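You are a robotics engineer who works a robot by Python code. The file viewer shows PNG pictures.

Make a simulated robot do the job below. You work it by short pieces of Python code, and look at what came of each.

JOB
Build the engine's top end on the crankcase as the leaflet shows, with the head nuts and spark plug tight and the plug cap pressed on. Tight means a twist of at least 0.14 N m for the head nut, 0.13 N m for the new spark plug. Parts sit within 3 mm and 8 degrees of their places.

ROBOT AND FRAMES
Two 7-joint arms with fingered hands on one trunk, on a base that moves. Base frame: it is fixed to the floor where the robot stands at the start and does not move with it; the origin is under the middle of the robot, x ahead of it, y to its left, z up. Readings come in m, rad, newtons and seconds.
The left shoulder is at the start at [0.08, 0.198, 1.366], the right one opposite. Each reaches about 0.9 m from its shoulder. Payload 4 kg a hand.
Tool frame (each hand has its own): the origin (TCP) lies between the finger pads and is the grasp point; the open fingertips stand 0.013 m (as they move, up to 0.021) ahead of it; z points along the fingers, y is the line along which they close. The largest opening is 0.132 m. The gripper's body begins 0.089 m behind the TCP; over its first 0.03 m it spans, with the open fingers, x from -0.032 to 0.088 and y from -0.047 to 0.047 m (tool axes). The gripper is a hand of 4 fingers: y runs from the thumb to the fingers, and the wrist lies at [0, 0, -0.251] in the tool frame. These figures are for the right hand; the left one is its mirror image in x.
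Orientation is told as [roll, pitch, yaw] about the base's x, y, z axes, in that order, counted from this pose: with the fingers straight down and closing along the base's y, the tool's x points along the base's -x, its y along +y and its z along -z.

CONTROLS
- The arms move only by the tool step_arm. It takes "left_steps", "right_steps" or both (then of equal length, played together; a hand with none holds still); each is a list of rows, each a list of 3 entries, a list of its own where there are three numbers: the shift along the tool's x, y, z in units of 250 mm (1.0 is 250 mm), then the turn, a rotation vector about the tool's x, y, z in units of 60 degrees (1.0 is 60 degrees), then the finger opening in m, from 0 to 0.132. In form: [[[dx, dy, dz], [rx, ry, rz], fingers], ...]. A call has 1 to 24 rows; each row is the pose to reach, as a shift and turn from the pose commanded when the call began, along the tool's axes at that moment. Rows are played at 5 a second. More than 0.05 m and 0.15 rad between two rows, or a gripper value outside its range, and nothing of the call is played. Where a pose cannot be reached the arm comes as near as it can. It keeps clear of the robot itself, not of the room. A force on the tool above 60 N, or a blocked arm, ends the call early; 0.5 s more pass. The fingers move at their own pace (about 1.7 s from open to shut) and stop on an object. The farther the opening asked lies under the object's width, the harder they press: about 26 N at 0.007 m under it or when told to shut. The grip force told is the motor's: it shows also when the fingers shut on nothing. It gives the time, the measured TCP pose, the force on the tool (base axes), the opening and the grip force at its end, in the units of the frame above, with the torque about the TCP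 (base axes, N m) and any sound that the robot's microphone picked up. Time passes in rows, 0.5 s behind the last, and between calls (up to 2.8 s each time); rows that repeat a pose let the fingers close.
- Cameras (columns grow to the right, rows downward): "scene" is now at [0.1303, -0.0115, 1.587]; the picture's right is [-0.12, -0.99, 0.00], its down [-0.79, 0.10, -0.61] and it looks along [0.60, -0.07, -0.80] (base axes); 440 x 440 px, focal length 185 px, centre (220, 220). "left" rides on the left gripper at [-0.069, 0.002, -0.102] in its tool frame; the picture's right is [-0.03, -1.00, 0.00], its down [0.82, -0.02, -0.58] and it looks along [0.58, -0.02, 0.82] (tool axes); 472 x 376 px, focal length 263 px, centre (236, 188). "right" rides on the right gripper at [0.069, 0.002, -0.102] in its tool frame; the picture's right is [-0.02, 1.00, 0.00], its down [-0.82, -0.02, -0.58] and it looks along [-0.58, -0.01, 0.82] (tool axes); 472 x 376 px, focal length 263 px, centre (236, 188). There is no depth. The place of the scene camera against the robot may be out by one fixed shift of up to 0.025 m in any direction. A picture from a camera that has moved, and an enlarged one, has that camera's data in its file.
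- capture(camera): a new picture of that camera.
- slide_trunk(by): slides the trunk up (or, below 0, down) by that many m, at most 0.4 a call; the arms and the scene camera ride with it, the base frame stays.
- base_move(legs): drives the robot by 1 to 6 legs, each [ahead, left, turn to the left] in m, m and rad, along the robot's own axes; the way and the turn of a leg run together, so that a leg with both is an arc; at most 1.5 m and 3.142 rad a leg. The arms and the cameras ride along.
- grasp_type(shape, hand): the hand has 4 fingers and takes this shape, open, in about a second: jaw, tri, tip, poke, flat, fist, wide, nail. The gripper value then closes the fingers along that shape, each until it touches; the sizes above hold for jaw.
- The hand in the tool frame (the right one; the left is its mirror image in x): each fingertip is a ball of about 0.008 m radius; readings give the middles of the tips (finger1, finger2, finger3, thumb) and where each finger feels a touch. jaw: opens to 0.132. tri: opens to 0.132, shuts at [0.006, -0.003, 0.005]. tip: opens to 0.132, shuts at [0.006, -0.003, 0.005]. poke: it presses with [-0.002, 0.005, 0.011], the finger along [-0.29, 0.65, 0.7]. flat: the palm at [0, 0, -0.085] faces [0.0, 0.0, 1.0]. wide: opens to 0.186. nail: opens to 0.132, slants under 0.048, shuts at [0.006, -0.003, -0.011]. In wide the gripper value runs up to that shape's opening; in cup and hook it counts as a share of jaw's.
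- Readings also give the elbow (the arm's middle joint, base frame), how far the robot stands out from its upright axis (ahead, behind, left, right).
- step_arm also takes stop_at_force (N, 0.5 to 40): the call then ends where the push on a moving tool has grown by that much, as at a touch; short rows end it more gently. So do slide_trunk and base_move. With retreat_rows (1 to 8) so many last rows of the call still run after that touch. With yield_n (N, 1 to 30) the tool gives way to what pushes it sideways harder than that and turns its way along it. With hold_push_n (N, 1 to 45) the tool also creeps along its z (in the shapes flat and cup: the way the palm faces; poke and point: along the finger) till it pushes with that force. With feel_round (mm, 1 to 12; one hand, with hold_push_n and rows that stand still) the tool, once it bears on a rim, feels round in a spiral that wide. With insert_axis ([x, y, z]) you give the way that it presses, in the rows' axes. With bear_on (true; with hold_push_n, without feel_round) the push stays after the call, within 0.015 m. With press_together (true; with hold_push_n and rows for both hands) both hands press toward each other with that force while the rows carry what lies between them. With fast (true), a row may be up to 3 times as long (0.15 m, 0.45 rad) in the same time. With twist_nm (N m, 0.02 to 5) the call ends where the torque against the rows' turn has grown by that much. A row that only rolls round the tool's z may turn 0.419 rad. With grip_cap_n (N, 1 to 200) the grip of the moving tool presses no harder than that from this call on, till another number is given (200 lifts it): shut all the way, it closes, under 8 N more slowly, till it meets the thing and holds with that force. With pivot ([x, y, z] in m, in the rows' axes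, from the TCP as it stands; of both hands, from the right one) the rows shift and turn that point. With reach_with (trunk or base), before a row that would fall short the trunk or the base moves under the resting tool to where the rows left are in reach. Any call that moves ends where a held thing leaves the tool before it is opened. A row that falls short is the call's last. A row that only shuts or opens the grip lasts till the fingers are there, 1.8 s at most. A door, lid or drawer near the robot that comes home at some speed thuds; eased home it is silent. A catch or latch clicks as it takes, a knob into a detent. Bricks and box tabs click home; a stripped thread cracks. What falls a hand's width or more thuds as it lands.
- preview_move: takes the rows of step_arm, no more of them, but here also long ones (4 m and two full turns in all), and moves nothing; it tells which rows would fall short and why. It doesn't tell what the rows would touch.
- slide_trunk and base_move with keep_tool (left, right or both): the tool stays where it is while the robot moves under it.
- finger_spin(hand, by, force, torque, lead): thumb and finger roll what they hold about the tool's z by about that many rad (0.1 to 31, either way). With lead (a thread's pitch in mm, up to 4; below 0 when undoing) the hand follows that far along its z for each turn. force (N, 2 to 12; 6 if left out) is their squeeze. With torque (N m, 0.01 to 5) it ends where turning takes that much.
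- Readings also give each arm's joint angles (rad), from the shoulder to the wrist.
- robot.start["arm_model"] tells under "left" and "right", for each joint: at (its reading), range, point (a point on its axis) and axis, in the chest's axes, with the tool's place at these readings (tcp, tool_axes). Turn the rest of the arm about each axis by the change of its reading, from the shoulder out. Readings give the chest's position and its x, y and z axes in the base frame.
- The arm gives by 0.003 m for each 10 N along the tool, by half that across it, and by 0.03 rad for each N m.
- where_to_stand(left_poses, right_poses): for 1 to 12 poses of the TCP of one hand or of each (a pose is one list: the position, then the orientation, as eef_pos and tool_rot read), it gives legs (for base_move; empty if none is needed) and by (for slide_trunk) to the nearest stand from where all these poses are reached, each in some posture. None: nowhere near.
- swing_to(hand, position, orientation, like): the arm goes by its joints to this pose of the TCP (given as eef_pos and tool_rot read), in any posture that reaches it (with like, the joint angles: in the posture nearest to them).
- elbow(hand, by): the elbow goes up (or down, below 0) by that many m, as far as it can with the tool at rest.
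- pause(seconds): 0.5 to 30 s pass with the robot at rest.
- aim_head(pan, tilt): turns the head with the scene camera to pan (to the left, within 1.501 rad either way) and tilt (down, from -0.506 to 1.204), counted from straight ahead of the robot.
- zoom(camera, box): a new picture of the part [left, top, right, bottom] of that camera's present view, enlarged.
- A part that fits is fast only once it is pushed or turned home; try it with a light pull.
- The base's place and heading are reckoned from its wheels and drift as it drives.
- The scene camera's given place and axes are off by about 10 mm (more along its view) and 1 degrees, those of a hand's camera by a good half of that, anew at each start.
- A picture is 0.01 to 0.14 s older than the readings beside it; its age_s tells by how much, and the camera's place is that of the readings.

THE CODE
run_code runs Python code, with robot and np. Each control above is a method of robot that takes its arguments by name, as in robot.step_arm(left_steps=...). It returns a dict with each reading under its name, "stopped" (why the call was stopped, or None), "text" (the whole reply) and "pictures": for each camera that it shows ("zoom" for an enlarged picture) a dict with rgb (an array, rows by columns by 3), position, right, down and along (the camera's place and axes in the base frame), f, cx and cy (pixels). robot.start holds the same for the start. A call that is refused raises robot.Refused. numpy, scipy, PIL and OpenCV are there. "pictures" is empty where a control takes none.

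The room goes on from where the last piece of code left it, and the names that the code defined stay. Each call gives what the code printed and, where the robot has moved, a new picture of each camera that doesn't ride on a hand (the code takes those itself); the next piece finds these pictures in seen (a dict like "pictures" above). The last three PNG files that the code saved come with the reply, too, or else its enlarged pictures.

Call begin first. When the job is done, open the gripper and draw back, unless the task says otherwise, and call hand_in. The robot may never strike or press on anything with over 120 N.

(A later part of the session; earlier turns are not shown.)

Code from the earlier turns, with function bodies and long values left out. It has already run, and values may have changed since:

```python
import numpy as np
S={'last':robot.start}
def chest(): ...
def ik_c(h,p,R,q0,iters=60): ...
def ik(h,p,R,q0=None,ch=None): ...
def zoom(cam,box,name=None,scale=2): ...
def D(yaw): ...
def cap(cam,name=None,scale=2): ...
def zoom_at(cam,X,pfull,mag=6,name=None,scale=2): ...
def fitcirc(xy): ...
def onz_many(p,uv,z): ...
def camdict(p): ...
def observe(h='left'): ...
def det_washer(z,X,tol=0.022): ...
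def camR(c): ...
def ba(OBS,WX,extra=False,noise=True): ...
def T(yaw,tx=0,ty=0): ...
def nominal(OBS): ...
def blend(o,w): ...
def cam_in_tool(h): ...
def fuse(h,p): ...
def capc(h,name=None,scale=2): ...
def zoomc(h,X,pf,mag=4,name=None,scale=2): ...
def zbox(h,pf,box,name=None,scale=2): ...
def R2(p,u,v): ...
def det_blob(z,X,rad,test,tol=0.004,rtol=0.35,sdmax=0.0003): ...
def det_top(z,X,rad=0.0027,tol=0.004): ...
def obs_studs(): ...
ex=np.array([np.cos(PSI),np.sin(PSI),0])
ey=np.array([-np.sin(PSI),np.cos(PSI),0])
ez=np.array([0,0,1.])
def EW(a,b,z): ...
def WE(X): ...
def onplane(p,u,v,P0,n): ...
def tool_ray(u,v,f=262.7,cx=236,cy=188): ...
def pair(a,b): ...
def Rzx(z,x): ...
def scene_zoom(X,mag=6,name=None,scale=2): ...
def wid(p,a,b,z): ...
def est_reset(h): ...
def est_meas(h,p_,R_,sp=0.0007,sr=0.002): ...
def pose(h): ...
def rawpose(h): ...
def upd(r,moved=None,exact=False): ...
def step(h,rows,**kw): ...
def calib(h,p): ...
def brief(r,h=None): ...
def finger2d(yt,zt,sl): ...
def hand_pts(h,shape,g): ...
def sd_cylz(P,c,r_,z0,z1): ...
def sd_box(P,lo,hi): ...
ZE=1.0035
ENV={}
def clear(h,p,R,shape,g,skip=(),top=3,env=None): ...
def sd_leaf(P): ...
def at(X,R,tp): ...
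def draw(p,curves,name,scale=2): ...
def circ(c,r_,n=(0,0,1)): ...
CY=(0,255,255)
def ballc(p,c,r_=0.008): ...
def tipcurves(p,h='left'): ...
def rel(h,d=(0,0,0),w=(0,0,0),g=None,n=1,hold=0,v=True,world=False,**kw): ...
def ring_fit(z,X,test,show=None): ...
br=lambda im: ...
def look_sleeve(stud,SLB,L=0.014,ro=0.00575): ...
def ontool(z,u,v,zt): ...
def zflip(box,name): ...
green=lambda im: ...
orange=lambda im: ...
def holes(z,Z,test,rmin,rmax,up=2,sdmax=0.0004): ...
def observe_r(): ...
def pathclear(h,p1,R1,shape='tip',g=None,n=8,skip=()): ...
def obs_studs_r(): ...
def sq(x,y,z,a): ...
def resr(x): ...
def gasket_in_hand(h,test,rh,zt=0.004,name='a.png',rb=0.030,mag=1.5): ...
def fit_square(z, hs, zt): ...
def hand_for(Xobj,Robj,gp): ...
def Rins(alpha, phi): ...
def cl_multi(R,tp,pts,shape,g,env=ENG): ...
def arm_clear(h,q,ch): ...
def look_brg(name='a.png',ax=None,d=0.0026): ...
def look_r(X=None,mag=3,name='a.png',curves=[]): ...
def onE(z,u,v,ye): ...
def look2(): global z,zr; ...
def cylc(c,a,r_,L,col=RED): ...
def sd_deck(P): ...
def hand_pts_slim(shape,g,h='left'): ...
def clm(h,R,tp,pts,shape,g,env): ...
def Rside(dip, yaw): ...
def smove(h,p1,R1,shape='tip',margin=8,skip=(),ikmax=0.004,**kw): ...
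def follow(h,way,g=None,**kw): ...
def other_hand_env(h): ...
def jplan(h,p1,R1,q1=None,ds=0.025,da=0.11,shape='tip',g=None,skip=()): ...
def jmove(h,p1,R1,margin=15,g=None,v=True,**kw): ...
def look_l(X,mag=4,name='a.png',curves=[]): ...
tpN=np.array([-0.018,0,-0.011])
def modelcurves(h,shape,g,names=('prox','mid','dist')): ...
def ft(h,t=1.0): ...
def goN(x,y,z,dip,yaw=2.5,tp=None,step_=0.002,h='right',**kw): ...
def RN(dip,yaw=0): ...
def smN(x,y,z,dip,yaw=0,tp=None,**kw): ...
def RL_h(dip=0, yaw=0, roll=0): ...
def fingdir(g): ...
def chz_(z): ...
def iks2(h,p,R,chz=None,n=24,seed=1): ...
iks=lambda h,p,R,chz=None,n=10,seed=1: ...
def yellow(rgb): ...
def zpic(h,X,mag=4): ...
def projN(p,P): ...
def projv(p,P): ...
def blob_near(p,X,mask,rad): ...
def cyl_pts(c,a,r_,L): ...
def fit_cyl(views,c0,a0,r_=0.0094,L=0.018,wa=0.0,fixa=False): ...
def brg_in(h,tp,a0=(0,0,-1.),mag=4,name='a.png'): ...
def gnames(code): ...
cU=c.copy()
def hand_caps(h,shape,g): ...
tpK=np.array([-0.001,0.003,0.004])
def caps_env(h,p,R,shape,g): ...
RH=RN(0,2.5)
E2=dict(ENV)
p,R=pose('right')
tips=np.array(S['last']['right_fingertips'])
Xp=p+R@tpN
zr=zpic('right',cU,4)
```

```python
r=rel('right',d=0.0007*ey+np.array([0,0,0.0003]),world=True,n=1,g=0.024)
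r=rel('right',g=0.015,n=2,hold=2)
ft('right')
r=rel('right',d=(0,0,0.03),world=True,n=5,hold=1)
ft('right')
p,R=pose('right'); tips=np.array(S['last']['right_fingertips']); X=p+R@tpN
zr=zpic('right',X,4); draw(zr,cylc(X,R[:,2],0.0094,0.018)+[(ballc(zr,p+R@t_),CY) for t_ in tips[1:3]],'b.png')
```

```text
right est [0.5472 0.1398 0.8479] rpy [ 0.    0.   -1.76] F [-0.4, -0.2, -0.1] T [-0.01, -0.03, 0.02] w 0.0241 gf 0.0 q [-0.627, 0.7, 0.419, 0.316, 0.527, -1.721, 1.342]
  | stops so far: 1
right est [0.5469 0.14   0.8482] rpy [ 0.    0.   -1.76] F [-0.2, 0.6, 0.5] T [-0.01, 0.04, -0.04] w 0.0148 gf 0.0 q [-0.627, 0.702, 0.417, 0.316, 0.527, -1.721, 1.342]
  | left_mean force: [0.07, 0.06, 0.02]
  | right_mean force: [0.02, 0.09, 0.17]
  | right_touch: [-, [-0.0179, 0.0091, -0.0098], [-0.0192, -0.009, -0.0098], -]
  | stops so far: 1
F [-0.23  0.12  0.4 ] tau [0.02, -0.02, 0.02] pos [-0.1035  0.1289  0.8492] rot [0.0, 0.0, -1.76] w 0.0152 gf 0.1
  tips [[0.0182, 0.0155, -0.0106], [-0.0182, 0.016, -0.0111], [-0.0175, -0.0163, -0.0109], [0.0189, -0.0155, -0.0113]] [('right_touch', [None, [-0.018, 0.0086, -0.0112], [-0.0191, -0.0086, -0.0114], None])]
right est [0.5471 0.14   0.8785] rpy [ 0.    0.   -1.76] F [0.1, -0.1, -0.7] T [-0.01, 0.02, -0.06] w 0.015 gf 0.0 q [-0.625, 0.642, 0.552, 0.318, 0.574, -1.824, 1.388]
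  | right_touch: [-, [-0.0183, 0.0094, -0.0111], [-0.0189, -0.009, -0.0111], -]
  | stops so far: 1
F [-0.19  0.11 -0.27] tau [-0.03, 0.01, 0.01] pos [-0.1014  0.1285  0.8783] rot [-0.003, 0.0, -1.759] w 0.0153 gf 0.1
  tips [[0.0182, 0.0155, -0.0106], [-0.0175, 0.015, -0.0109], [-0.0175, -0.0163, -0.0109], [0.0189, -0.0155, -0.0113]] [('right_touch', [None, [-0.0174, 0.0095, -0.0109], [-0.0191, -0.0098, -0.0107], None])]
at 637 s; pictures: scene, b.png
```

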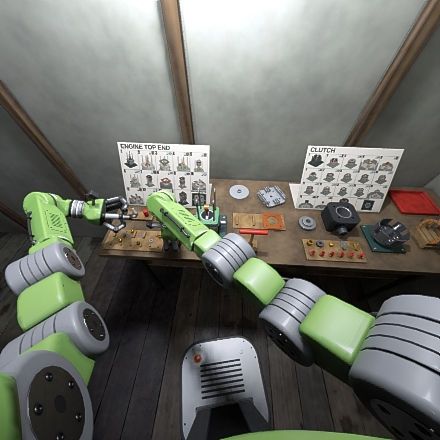

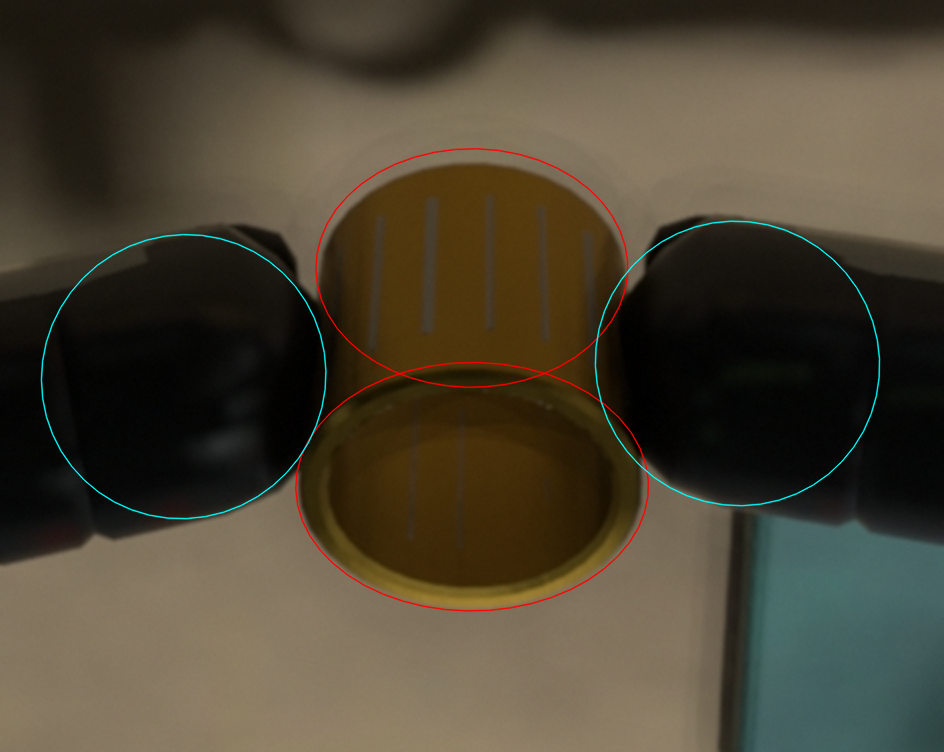

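```python
RP=RL_h(6,3,-95)
print(chest()[0])
for chz in [1.33,1.30,1.27]:
    print(chz)
    for y in [0.019,0.06,0.11]:
        print('  L',y,iks('left',at(EW(0,y,ZE),RP,tpK),RP,chz,n=8)[:2])
    for z in [1.12,ZE]:
        print('  R',z,iks('right',at(EW(0,0.019,z),RH,tpN),RH,chz,n=6)[:1])
R=RL_h(15,15,-95); print(iks('left',EW(-0.06,0.25,1.03),R,1.30,n=8))
```

```text
[0.0042 0.002  1.3482]
1.33
  L 0.019 []
  L 0.06 []
  L 0.11 []
  R 1.12 [(array([ 0.06,  0.21,  0.98,  0.52,  2.12, -1.79,  0.68]), (89, 'wrench', 3))]
  R 1.0035 [(array([ 0.06,  0.34,  0.64,  0.41,  2.14, -1.79,  0.38]), (-4, 'wrench', 3))]
1.3
  L 0.019 [(array([ 0.11,  1.02,  0.14,  0.04,  2.15, -2.2 ,  2.03]), (63, 'block', 3)), (array([ 0.11,  0.93,  0.17,  0.18, -2.54,  2.22, -2.6 ]), (62, 'block', 3))]
  L 0.06 []
  L 0.11 []
  R 1.12 [(array([ 0.06,  0.2 ,  1.04,  0.52,  2.11, -1.79,  0.75]), (76, 'wrench', 3))]
  R 1.0035 [(array([ 0.06,  0.29,  0.75,  0.46,  2.14, -1.79,  0.47]), (-3, 'wrench', 3))]
1.27
  L 0.019 [(array([ 0.11,  0.84,  0.44,  0.04,  2.2 , -2.24,  2.17]), (62, 'block', 3)), (array([ 0.11,  0.78,  0.28,  0.4 , -2.53,  2.27, -2.44]), (60, 'block', 3))]
  L 0.06 [(array([ 0.18,  1.12,  0.08,  0.03,  2.21, -2.31,  2.12]), (62, 'block', 3)), (array([ 0.18,  1.  ,  0.15,  0.17, -2.63,  2.34, -2.65]), (62, 'block', 3))]
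  L 0.11 []
  R 1.12 [(array([ 0.06,  0.21,  1.1 ,  0.52,  2.11, -1.79,  0.81]), (69, 'wrench', 3))]
  R 1.0035 [(array([ 0.06,  0.25,  0.83,  0.48,  2.13, -1.78,  0.55]), (-16, 'wrench', 3))]
[(array([ 0.52,  0.85,  0.5 ,  0.03,  2.22, -2.53,  2.35]), (175, 'block', 3))]
at 637 s; pictures: none, as the robot has not moved
```

```python
RP=RL_h(11,10,-100)
print(clear('left',at(EW(0,0.0195,ZE-0.001),RP,tpK),RP,'poke',0,top=5,env=E2))
for chz in [1.33,1.31]:
    print(chz)
    for x,y in [(0,0.019),(0,0.06),(-0.02,0.11),(-0.03,0.16)]:
        print('  L',y,iks('left',at(EW(x,y,ZE),RP,tpK),RP,chz,n=8)[:1])
```

```text
[(-0.8, 'holder', 'tdist'), (1.5, 'studFL', 'mid'), (2.5, 'eye', 'tdist'), (7.8, 'slFL', 'mid'), (9.5, 'shank', 'tdist')]
1.33
  L 0.019 [(array([ 0.12,  0.63,  0.62,  0.04,  2.02, -2.01,  2.11]), (95, 'block', 3))]
  L 0.06 [(array([ 0.19,  0.78,  0.44,  0.03,  2.04, -2.1 ,  2.11]), (95, 'block', 3))]
  L 0.11 [(array([ 0.28,  0.81,  0.4 ,  0.03,  2.08, -2.23,  2.16]), (103, 'block', 3))]
  L 0.16 [(array([ 0.37,  1.15, -0.12,  0.14,  2.09, -2.32,  2.12]), (109, 'block', 3))]
1.31
  L 0.019 [(array([ 0.12,  0.58,  0.73,  0.04,  2.03, -2.03,  2.18]), (97, 'block', 3))]
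  L 0.06 [(array([ 0.19,  0.71,  0.57,  0.04,  2.06, -2.12,  2.18]), (96, 'block', 3))]
  L 0.11 [(array([ 0.28,  0.73,  0.54,  0.04,  2.12, -2.26,  2.24]), (103, 'block', 3))]
  L 0.16 [(array([ 0.37,  0.95,  0.27,  0.03,  2.14, -2.37,  2.22]), (111, 'block', 3))]
at 637 s; pictures: none, as the robot has not moved
```

```python
r=rel('right',d=(0,0,0.085),world=True,n=4)
R=RL_h(18,15,-100)
r=smove('left',EW(-0.07,0.27,1.05),R,shape='poke',astep=0.14)
print(r['left_fingertips'])
r=robot.slide_trunk(by=float(1.315-chest()[0][2])); upd(r,'both'); brief(r,'right'); print(chest()[0])
r=smN(-0.10,0.10,1.04,55,astep=0.1)
r=smN(-0.07,0.06,1.13,20,astep=0.1)
r=smN(0.0,0.011,1.12,0,2.5,astep=0.1)
r=smove('left',at(EW(-0.02,0.12,ZE+0.01),RP,tpK),RP,shape='poke')
p,R=pose('right'); tips=np.array(S['last']['right_fingertips']); X=p+R@tpN
zr=zpic('right',X,4); draw(zr,cylc(X,R[:,2],0.0094,0.018)+[(ballc(zr,p+R@t_),CY) for t_ in tips[1:3]],'b.png')
capc('left','a.png'); print(chest()[0])
```

```text
right est [0.5476 0.1399 0.9634] rpy [-0.     0.001 -1.76 ] F [-0.3, -0.2, 0.7] T [-0.02, -0.02, -0.04] w 0.0152 gf 0.0 q [-0.625, 0.585, 0.834, 0.262, 0.698, -2.065, 1.513]
  | right_touch: [-, [-0.0171, 0.0094, -0.0114], [-0.019, -0.0088, -0.0107], -]
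  | stops so far: 1
left est [0.6047 0.2737 1.051 ] rpy [-1.25   0.166  0.129] F [0.7, -0.2, -0.8] T [-0.01, 0.0, 0.02] w 0.0 gf 0.0 q [0.555, 0.909, 0.415, 0.01, 2.108, -2.505, 2.33]
  | right_touch: [-, [-0.0179, 0.0082, -0.0112], [-0.0189, -0.0095, -0.0111], -]
  | stops so far: 1
[[-0.0181, 0.0119, -0.0332], [0.0183, 0.0104, -0.0323], [0.0181, -0.0106, -0.0332], [-0.0006, 0.0002, 0.0063]]
right est [0.5468 0.1397 0.9301] rpy [-0.001  0.003 -1.76 ] F [0.3, 0.2, -0.3] T [0.0, 0.02, -0.02] w 0.0153 gf 0.0 q [-0.625, 0.583, 0.834, 0.264, 0.7, -2.068, 1.513]
  | right_touch: [-, [-0.0181, 0.0084, -0.011], [-0.0187, -0.0093, -0.0116], -]
  | stops so far: 1
[0.0046 0.0042 1.3153]
right est [0.549  0.1319 1.0402] rpy [ 0.003  0.609 -1.763] F [-0.2, -0.4, -0.1] T [-0.01, 0.02, -0.01] w 0.0147 gf 0.0 q [-0.403, 0.058, 1.353, 0.579, 1.133, -1.96, 1.353]
  | right_touch: [-, [-0.0186, 0.0087, -0.011], [-0.019, -0.0091, -0.0109], -]
  | stops so far: 1
right est [0.5688 0.0834 1.1436] rpy [-0.001  1.221 -1.76 ] F [0.7, -0.3, 0.2] T [-0.01, -0.02, 0.01] w 0.0148 gf 0.1 q [-0.108, -0.108, 1.386, 0.731, 1.677, -1.766, 1.058]
  | right_touch: [-, [-0.0175, 0.0092, -0.0117], [-0.0193, -0.0092, -0.0106], -]
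  | stops so far: 1
right est [0.628  0.0159 1.1388] rpy [-2.784  1.569  1.782] F [-0.3, -0.8, -0.2] T [0.05, 0.0, 0.02] w 0.0147 gf 0.0 q [0.072, 0.194, 1.03, 0.508, 2.129, -1.808, 0.724]
  | right_touch: [-, [-0.0182, 0.0094, -0.0114], [-0.0188, -0.0089, -0.0111], -]
  | stops so far: 1
left est [0.6257 0.1187 1.0163] rpy [-1.374  0.173  0.018] F [0.8, 0.7, -0.5] T [-0.01, 0.0, -0.02] w 0.0 gf 0.1 q [0.298, 0.672, 0.503, 0.258, 2.197, -2.342, 2.414]
  | right_touch: [-, [-0.0178, 0.0099, -0.011], [-0.0193, -0.0095, -0.0116], -]
  | stops so far: 1
[ 0.0044 -0.0002  1.3073]
at 652 s; pictures: scene, b.png, a.png
```

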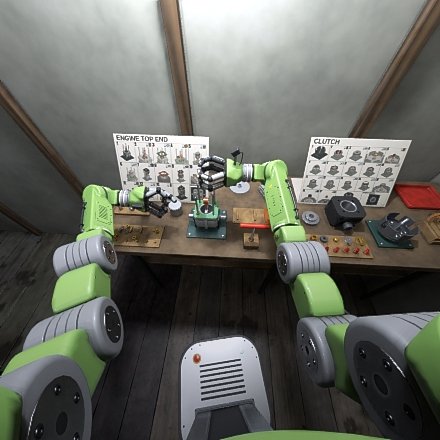

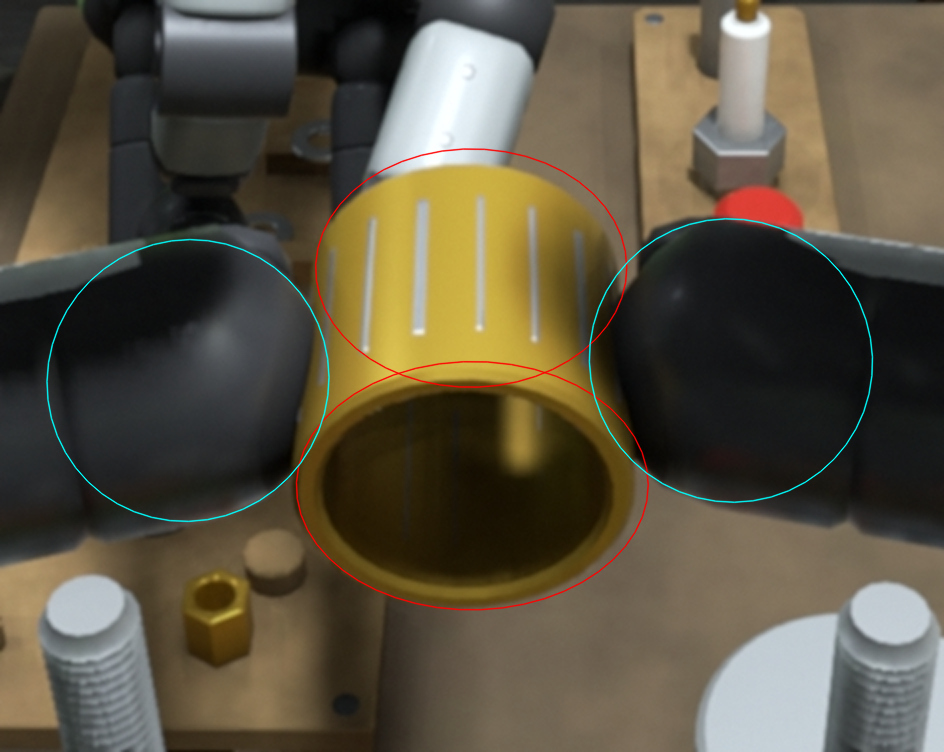

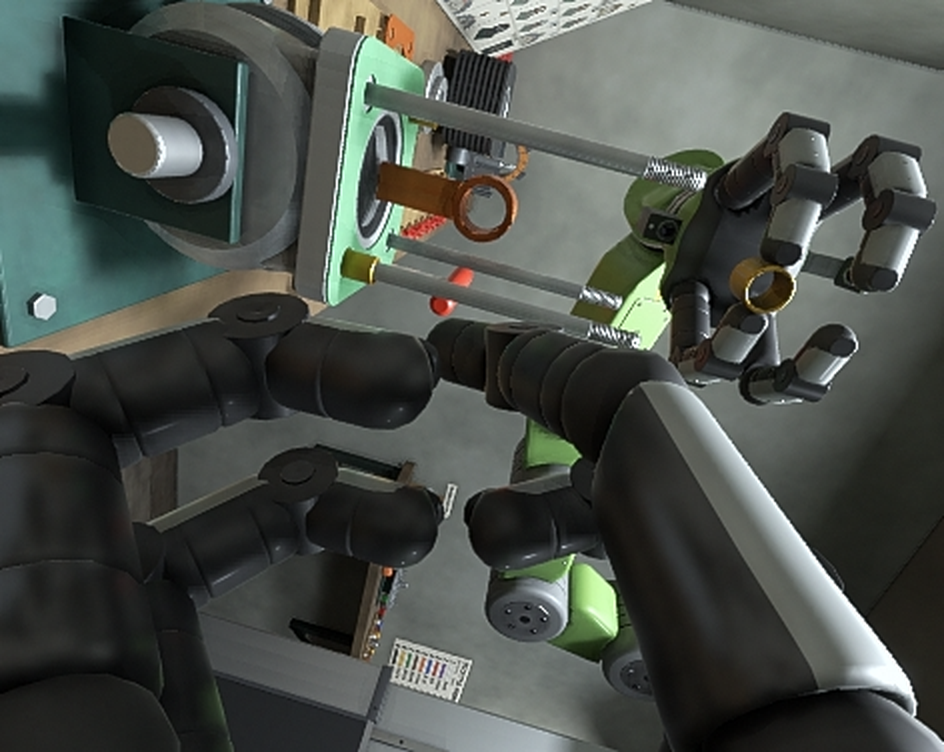

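```python
tcl=cam_in_tool('left')[0] if isinstance(cam_in_tool('left'),tuple) else None
print(tcl)
pcam=EW(0,0.19,ZE)-RP@tcl
print(WE(pcam),clear('left',pcam,RP,'poke',0),iks('left',pcam,RP,n=2)[:1])
r=smove('left',pcam,RP,shape='poke')
r=goN(0.0,0.012,1.05,1,2.5,step_=0.012,stop_at_force=6)
r=goN(0.0,0.0197,1.034,1,2.5,step_=0.004)
ft('right')
print(arm_clear('right',np.array(S['last']['right_joint angles']),chest()))
look_l(EW(0,0.015,1.018),4,'a.png')
look_l(EW(-0.09,-0.2,1.0),3,'b.png')
p,R=pose('right'); X=p+R@tpN
zr=zpic('right',X-[0,0,0.01],2.5); draw(zr,cylc(X,R[:,2],0.0094,0.018),'c.png')
```

```text
[-0.0685  0.0003 -0.1026]
[-0.0485  0.0768  0.9959] [(33.7, 'studFL', 'tdist'), (36.1, 'deck', 'tdist'), (38.0, 'slFL', 'tdist')] [(array([ 0.25,  0.37,  0.74,  0.36,  2.17, -2.27,  2.42]), (111, 'block', 3))]
left est [0.5906 0.0791 0.9962] rpy [-1.376  0.172  0.019] F [0.1, -1.0, -0.1] T [0.02, 0.01, -0.03] w 0.0 gf 0.2 q [0.248, 0.356, 0.752, 0.384, 2.178, -2.279, 2.442]
  | right_touch: [-, [-0.0176, 0.0085, -0.011], [-0.0201, -0.0088, -0.0107], -]
  | stops so far: 1
right est [0.6278 0.0172 1.0675] rpy [ 0.08   1.551 -1.637] F [-0.7, 0.5, 0.8] T [-0.02, 0.02, -0.01] w 0.0151 gf 0.0 q [0.068, 0.216, 0.918, 0.452, 2.112, -1.805, 0.574]
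  | right_touch: [-, [-0.0181, 0.0095, -0.0113], [-0.0184, -0.0087, -0.0116], -]
  | stops so far: 1
right est [0.6288 0.0247 1.0518] rpy [ 0.063  1.552 -1.654] F [-1.5, -0.4, 1.2] T [-0.05, 0.04, -0.07] w 0.0149 gf 0.1 q [0.052, 0.23, 0.878, 0.442, 2.101, -1.78, 0.527]
  | right_touch: [[0.0188, 0.0332, -0.0647], [-0.0181, 0.0092, -0.011], [-0.019, -0.009, -0.0097], [0.0184, -0.0348, -0.0614]]
  | stops so far: 1
F [-1.54 -1.    0.87] tau [-0.07, 0.01, -0.04] pos [-0.001   0.0301  1.0518] rot [0.189, 1.546, -1.528] w 0.0151 gf 0.1
  tips [[0.0182, 0.0155, -0.0106], [-0.0179, 0.0163, -0.011], [-0.0179, -0.0164, -0.0109], [0.0191, -0.0155, -0.0109]] [('right_touch', [[0.0194, 0.0334, -0.0653], [-0.018, 0.0086, -0.0109], [-0.0184, -0.0087, -0.0106], [0.019, -0.0349, -0.0622]])]
(24, 'wrench', 3)
at 660 s; pictures: scene, a.png, b.png, c.png
```

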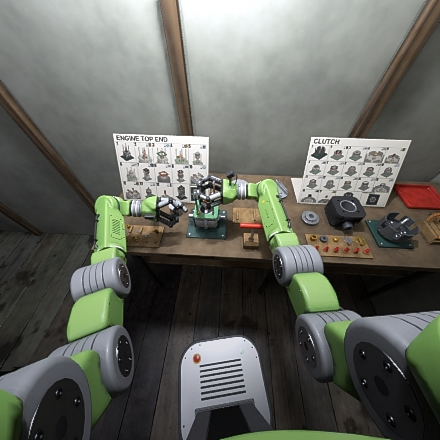

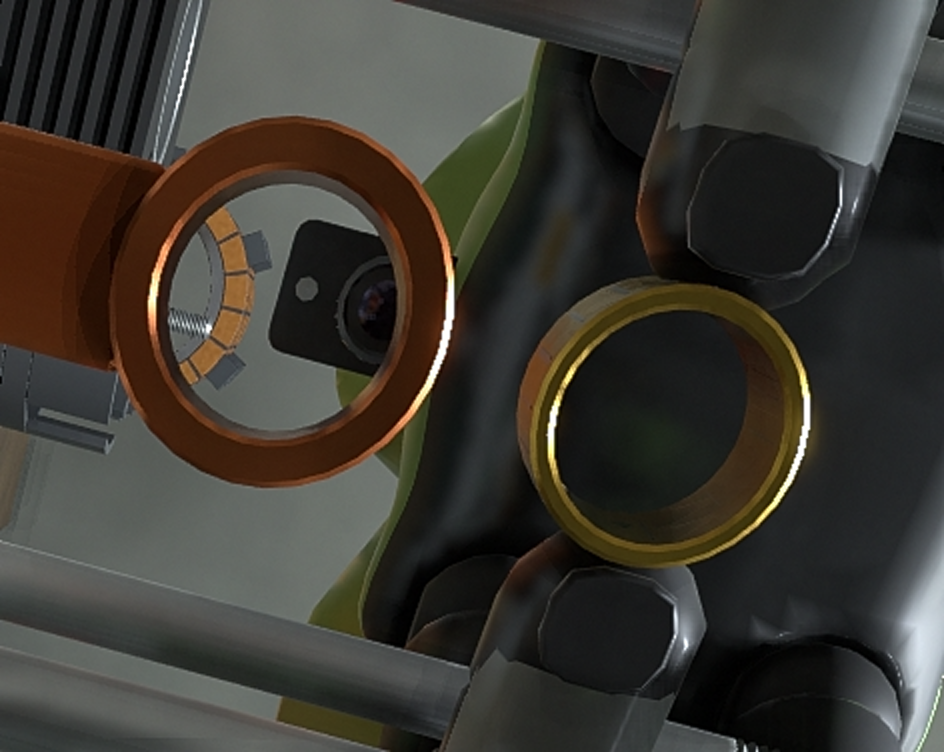

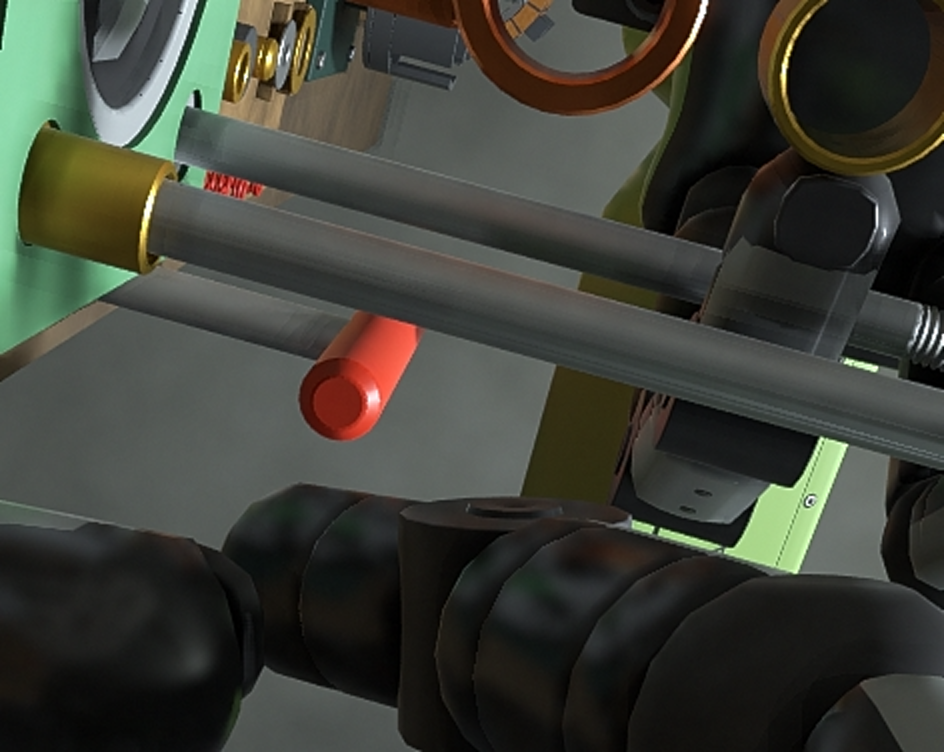

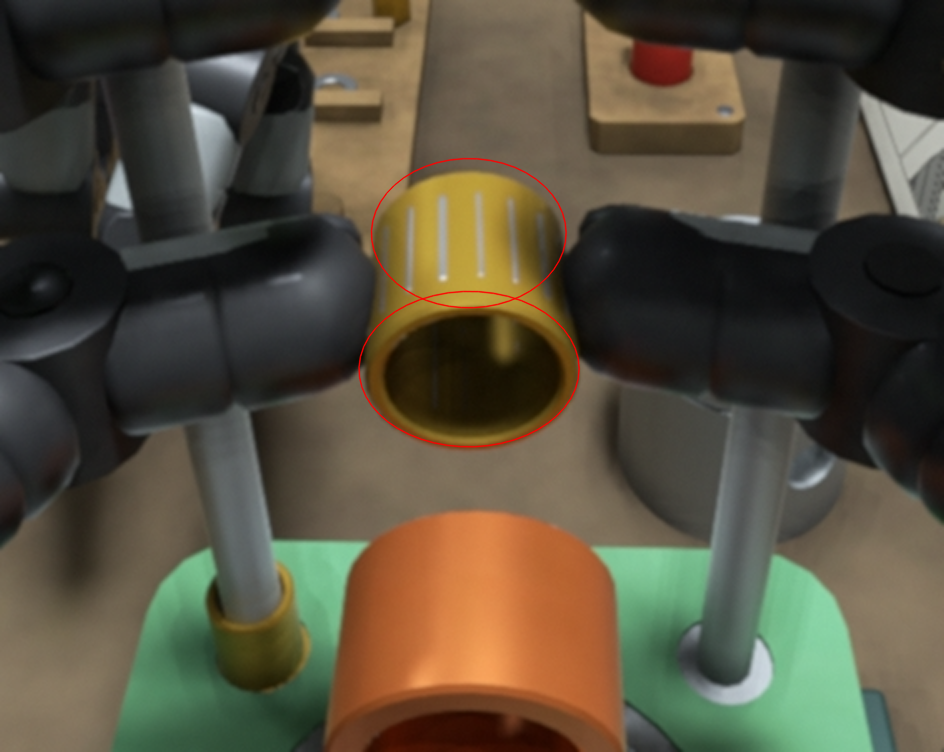

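```python
r=goN(0.0,0.0203,1.031,0,1.2,step_=0.003)
r=goN(0.0,0.0203,1.021,0,1.2,step_=0.002)
p,R=pose('right'); X=p+R@tpN; print(WE(X))
look_l(EW(0,0.015,1.011),5,'a.png')
zr=zpic('right',X-[0,0,0.005],3); draw(zr,cylc(X,R[:,2],0.0094,0.018),'c.png')
scene_zoom(EW(0,0.012,1.012),12,'b.png');
```

```text
right est [0.6294 0.025  1.0489] rpy [-0.     1.57  -1.741] F [-0.6, -1.9, 1.3] T [-0.06, 0.05, -0.05] w 0.0151 gf 0.0 q [0.051, 0.209, 0.876, 0.452, 2.11, -1.745, 0.501]
  | right_touch: [[0.0181, 0.0341, -0.064], [-0.0175, 0.0091, -0.0109], [-0.0183, -0.0094, -0.0109], [0.0172, -0.0351, -0.0631]]
  | stops so far: 1
right est [0.6292 0.0254 1.0392] rpy [-0.124  1.57  -1.864] F [-1.3, -1.3, 2.6] T [-0.13, 0.09, -0.03] w 0.0153 gf 0.2 q [0.049, 0.223, 0.848, 0.442, 2.112, -1.744, 0.476]
  | right_touch: [[0.0175, 0.0346, -0.0652], [-0.018, 0.01, -0.0111], [-0.019, -0.0102, -0.0109], [0.018, -0.0345, -0.0639]]
  | stops so far: 1
[-0.0001  0.0205  1.0212]
at 662 s; pictures: scene, a.png, c.png, b.png
```

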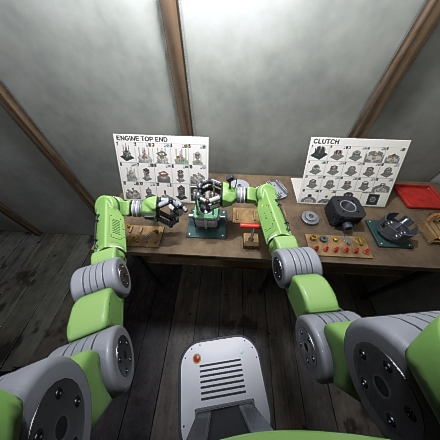

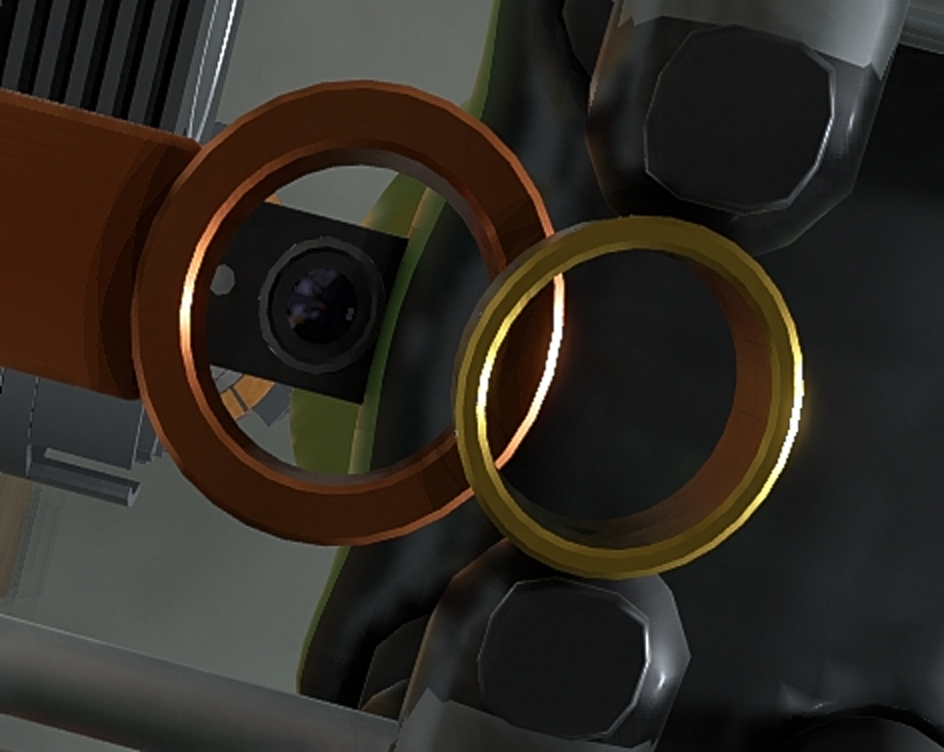

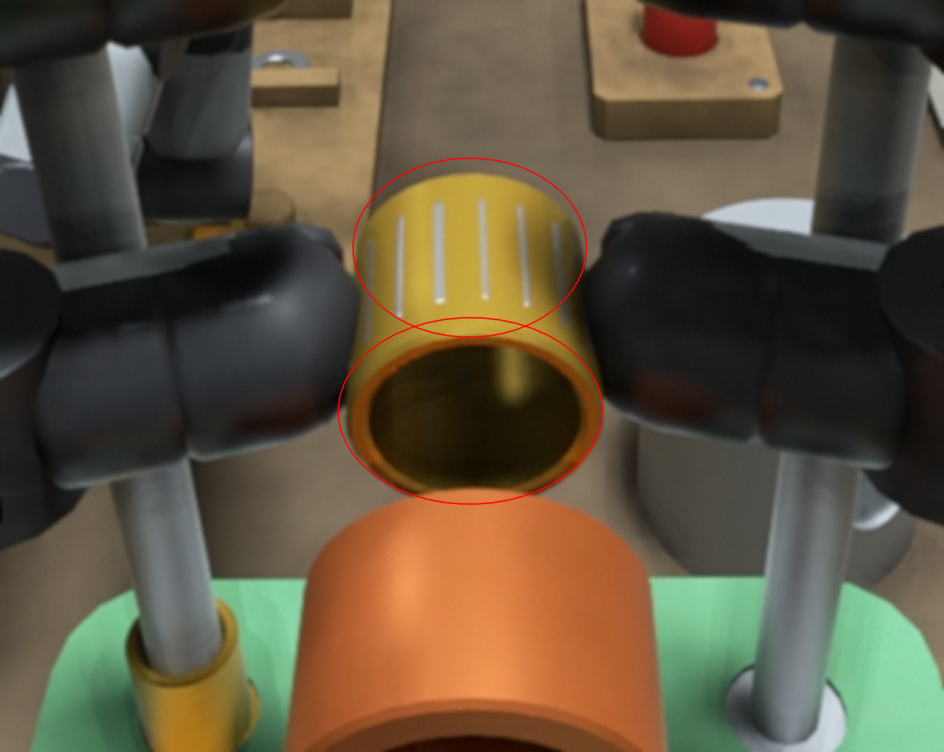

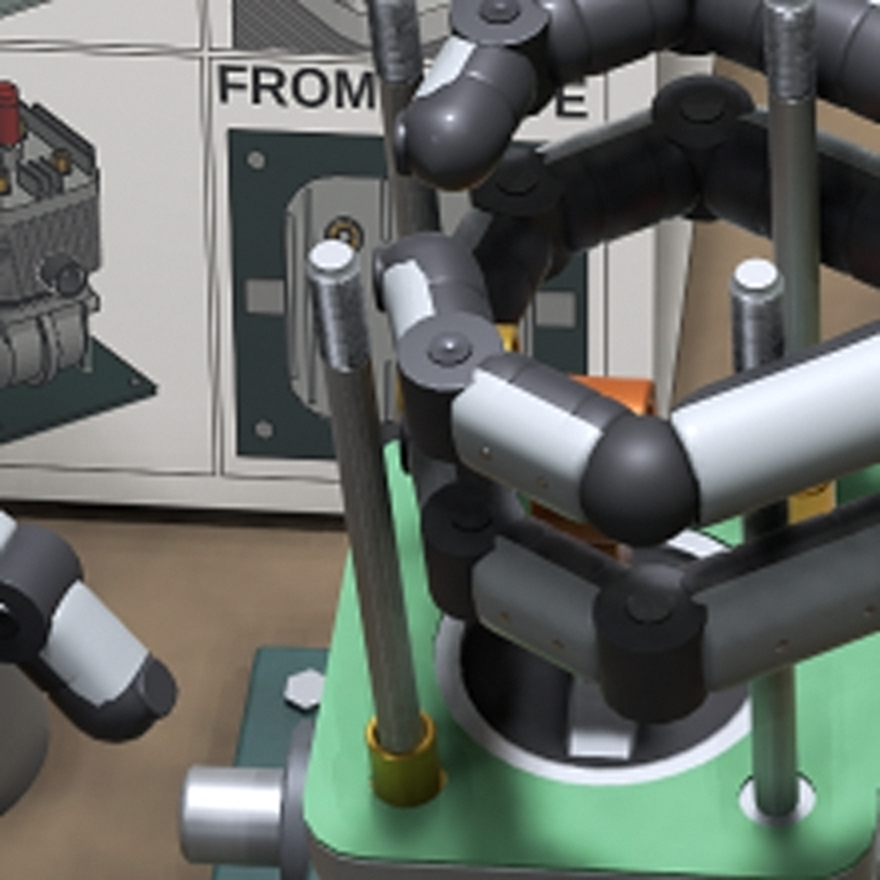

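```python
r=goN(-0.0002,0.0203,ZE+0.0003,0,1.2,step_=0.003)
p,R=pose('right'); X=p+R@tpN; print(WE(X))
zl=zpic('left',EW(0,0.015,ZE),6); draw(zl,[],'a.png')
look_l(EW(-0.09,-0.2,1.0),3,'b.png')
for d_,nm in [(ex,'ex'),(ez,'ez')]:
    u=projv(zl,np.array([EW(0,0.011,ZE),EW(0,0.011,ZE)+0.001*d_]))*2; print(nm,u[0],u[1]-u[0])
```

```text
right est [0.629  0.0252 1.022 ] rpy [ 0.138  1.57  -1.601] F [-0.3, -2.3, 1.9] T [-0.11, 0.03, -0.02] w 0.0151 gf 0.0 q [0.051, 0.248, 0.798, 0.422, 2.119, -1.745, 0.431]
  | right_touch: [[0.0175, 0.0338, -0.0644], [-0.0181, 0.0091, -0.011], [-0.0189, -0.0095, -0.0116], [0.0169, -0.0349, -0.063]]
  | stops so far: 1
[-0.0003  0.0202  1.004 ]
ex [472.5165 376.5989] [  5.6044 -20.4024]
ez [472.5165 376.5989] [18.6587  4.8965]
at 664 s; pictures: scene, a.png, b.png
```

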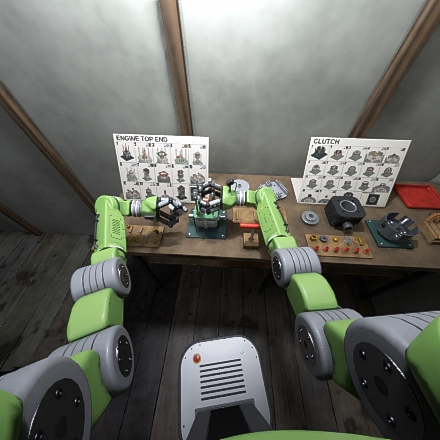

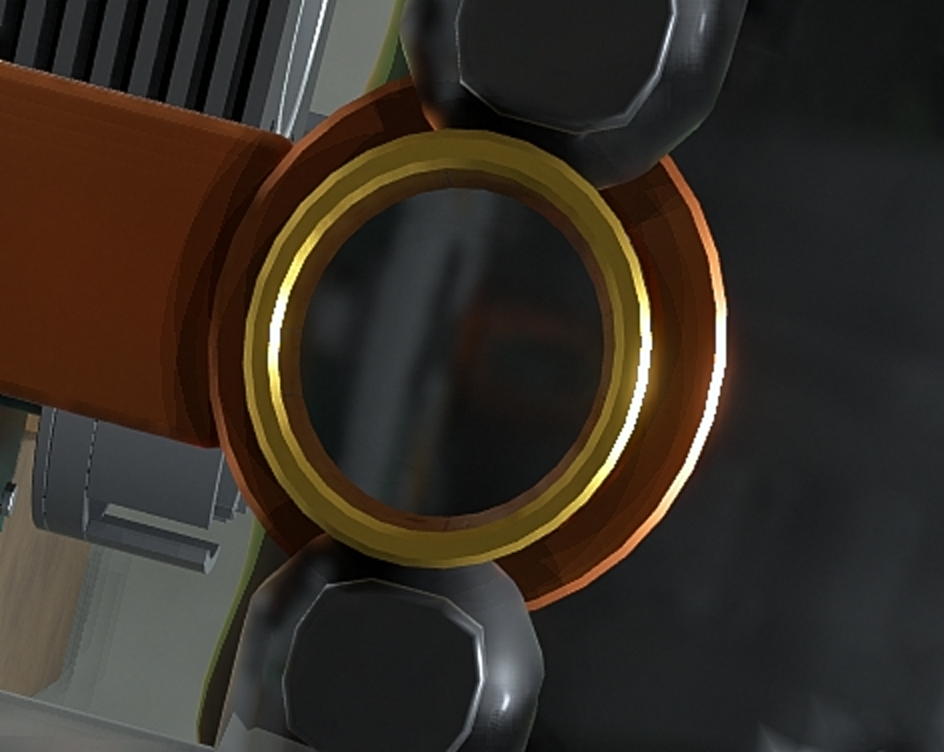

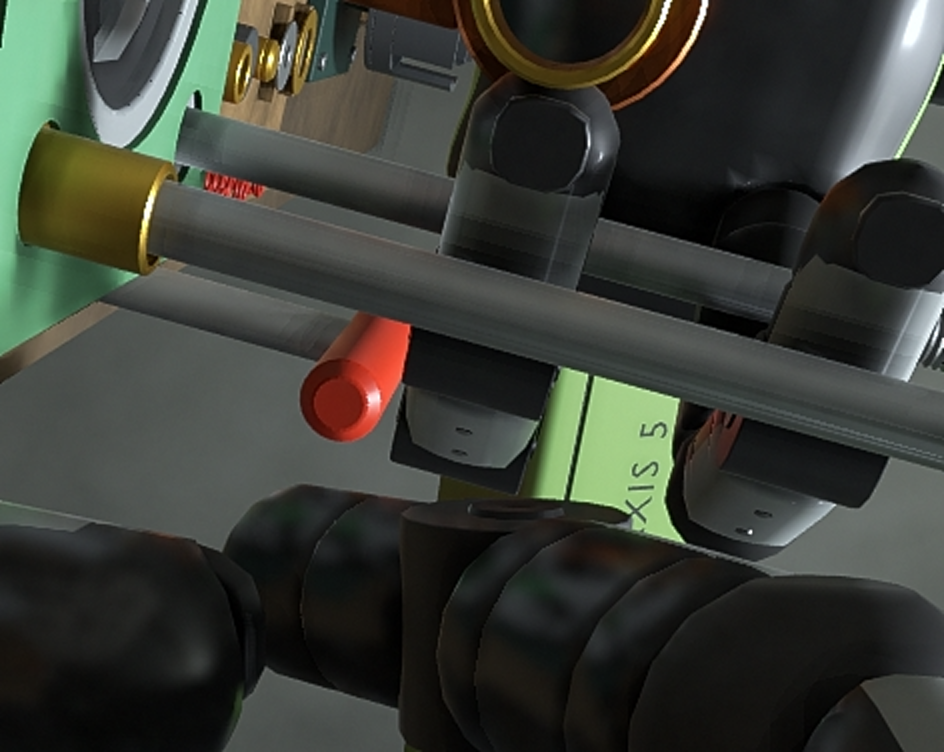

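```python
r=rel('right',d=0.0006*ex+0.0009*ez-0.0012*ey,world=True,n=2,hold=1)
p,R=pose('right'); X=p+R@tpN; print(WE(X))
def bore_view(name='a.png'):
    pf=capc('left'); z=zoomc('left',EW(0,0.015,ZE),pf,6); draw(z,[],name); return z
zl=bore_view()
```

```text
right est [0.6293 0.024  1.0229] rpy [ 0.07  1.57 -1.67] F [-1.8, -1.2, 0.5] T [-0.06, 0.0, -0.09] w 0.0152 gf 0.1 q [0.051, 0.246, 0.798, 0.424, 2.119, -1.747, 0.431]
  | right_touch: [[0.0174, 0.0343, -0.064], [-0.0176, 0.0091, -0.0107], [-0.019, -0.0088, -0.011], [0.0177, -0.0352, -0.0631]]
  | stops so far: 1
[0.0002 0.0192 1.0049]
at 665 s; pictures: scene, a.png
```

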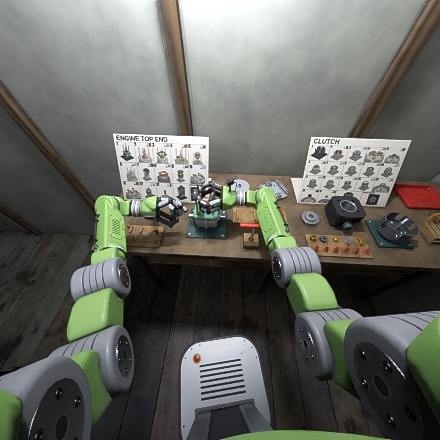

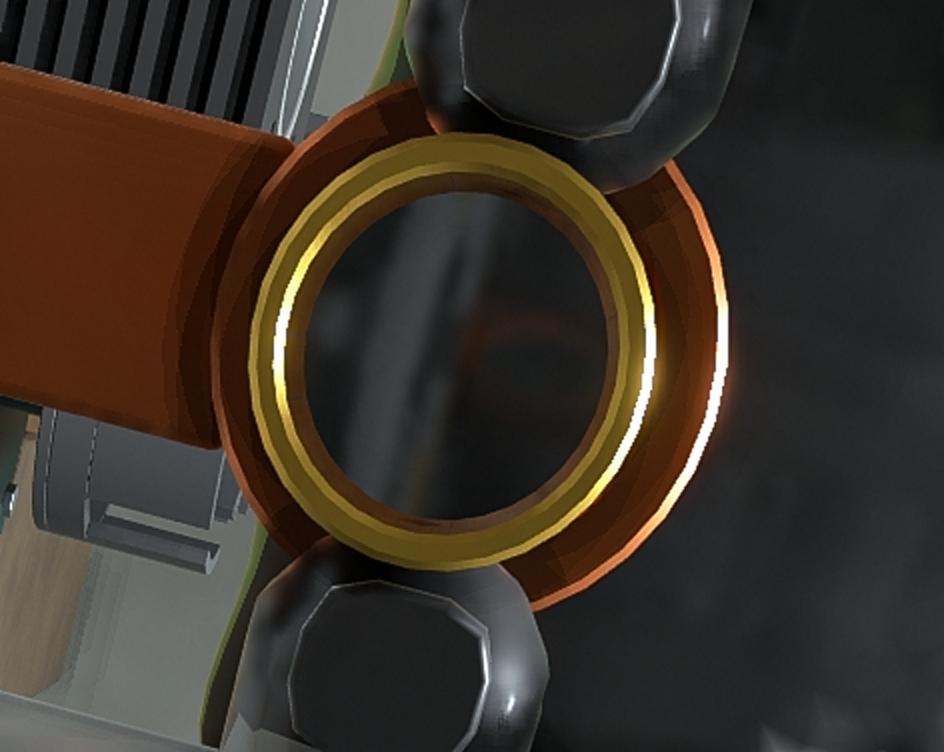

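```python
r=rel('right',d=0.0004*ex+0.0005*ez-0.0006*ey,world=True,n=2,hold=1)
p,R=pose('right'); X=p+R@tpN; print(WE(X))
zl=bore_view()
zr=zpic('right',X-[0,0,0.005],3); draw(zr,cylc(X,R[:,2],0.0094,0.018),'c.png')
```

```text
right est [0.6293 0.0236 1.0232] rpy [ 0.138  1.569 -1.602] F [-1.0, 0.2, 0.3] T [0.0, -0.02, -0.07] w 0.0152 gf 0.1 q [0.052, 0.244, 0.799, 0.424, 2.122, -1.749, 0.433]
  | right_touch: [-, [-0.0189, 0.009, -0.0108], [-0.0188, -0.009, -0.0106], [0.018, -0.0346, -0.0631]]
  | stops so far: 1
[0.0003 0.0187 1.0052]
at 666 s; pictures: scene, a.png, c.png
```

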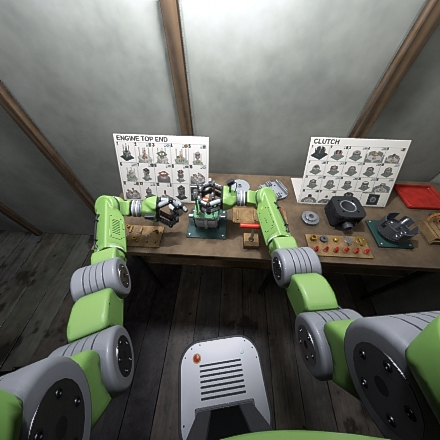

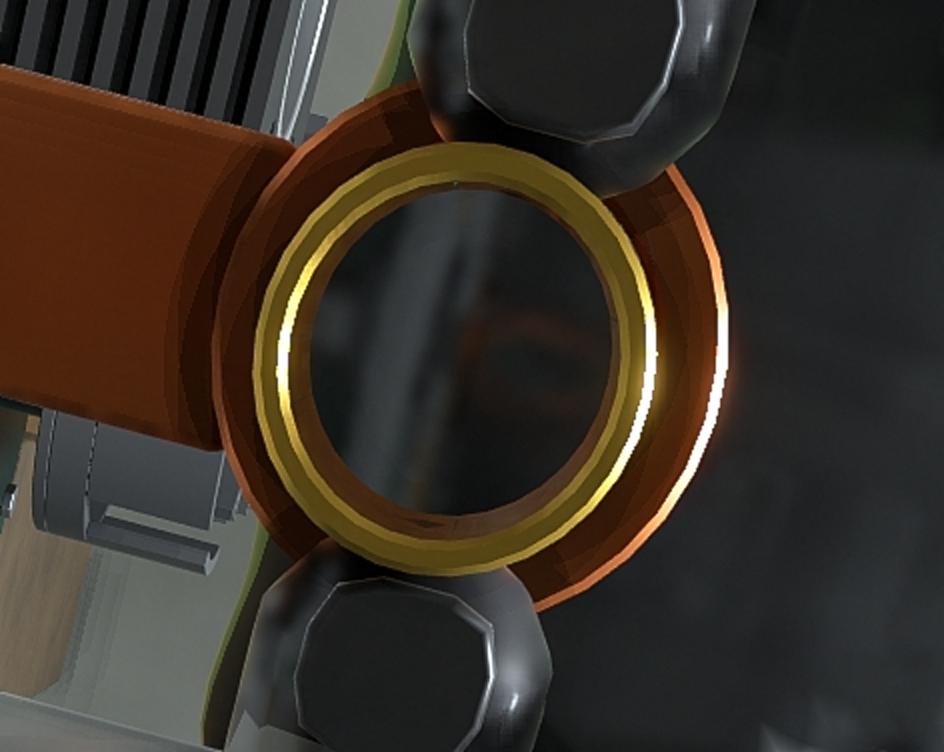

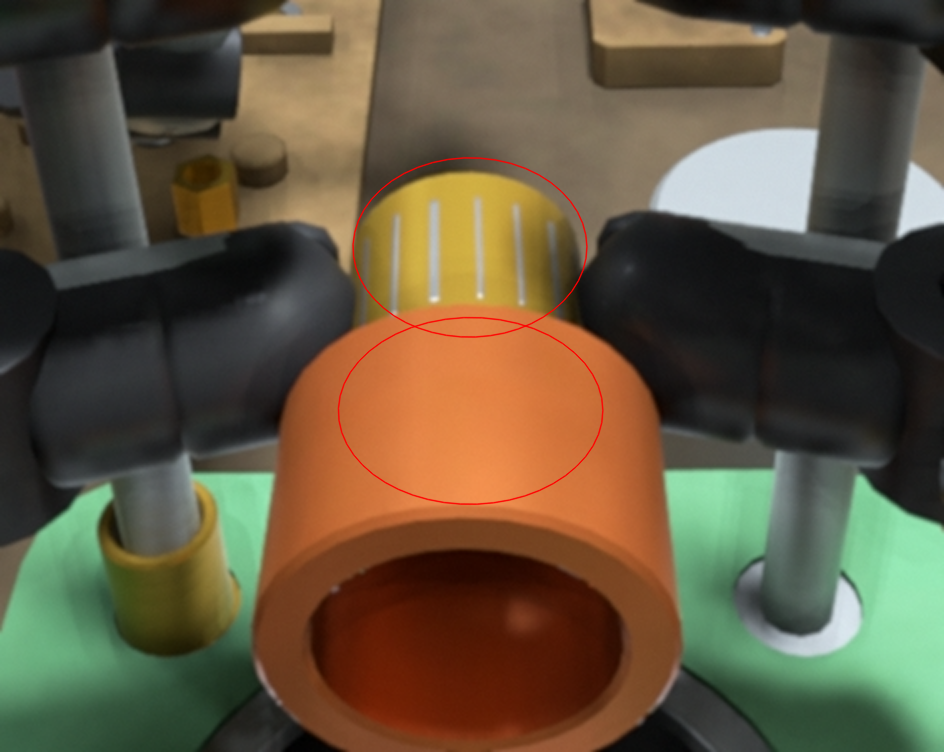

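```python
r=rel('right',d=0.0003*ex+0.0005*ez,world=True,n=1,hold=1)
zl=bore_view('a.png')
r=rel('right',d=-0.0017*ey,world=True,n=3,hold=1)
p,R=pose('right'); X=p+R@tpN; print(WE(X))
zl=bore_view('b.png')
zr=zpic('right',X-[0,0,0.005],3); draw(zr,cylc(X,R[:,2],0.0094,0.018),'c.png')
```

```text
right est [0.6292 0.0235 1.0235] rpy [ 0.154  1.57  -1.587] F [-1.8, -0.5, -1.8] T [0.04, -0.02, -0.03] w 0.0152 gf 0.1 q [0.052, 0.244, 0.799, 0.426, 2.124, -1.749, 0.433]
  | right_touch: [-, [-0.0186, 0.0091, -0.0116], [-0.0185, -0.0094, -0.0116], [0.0171, -0.0351, -0.0636]]
  | stops so far: 1
right est [0.6291 0.0217 1.0237] rpy [ 0.337  1.57  -1.404] F [-0.3, 0.6, -0.7] T [0.0, -0.01, -0.01] w 0.0149 gf 0.2 q [0.058, 0.244, 0.801, 0.426, 2.124, -1.754, 0.438]
  | right_touch: [-, [-0.018, 0.009, -0.0108], [-0.019, -0.0091, -0.0115], -]
  | stops so far: 1
[0.0005 0.0168 1.0057]
at 668 s; pictures: scene, a.png, b.png, c.png
```

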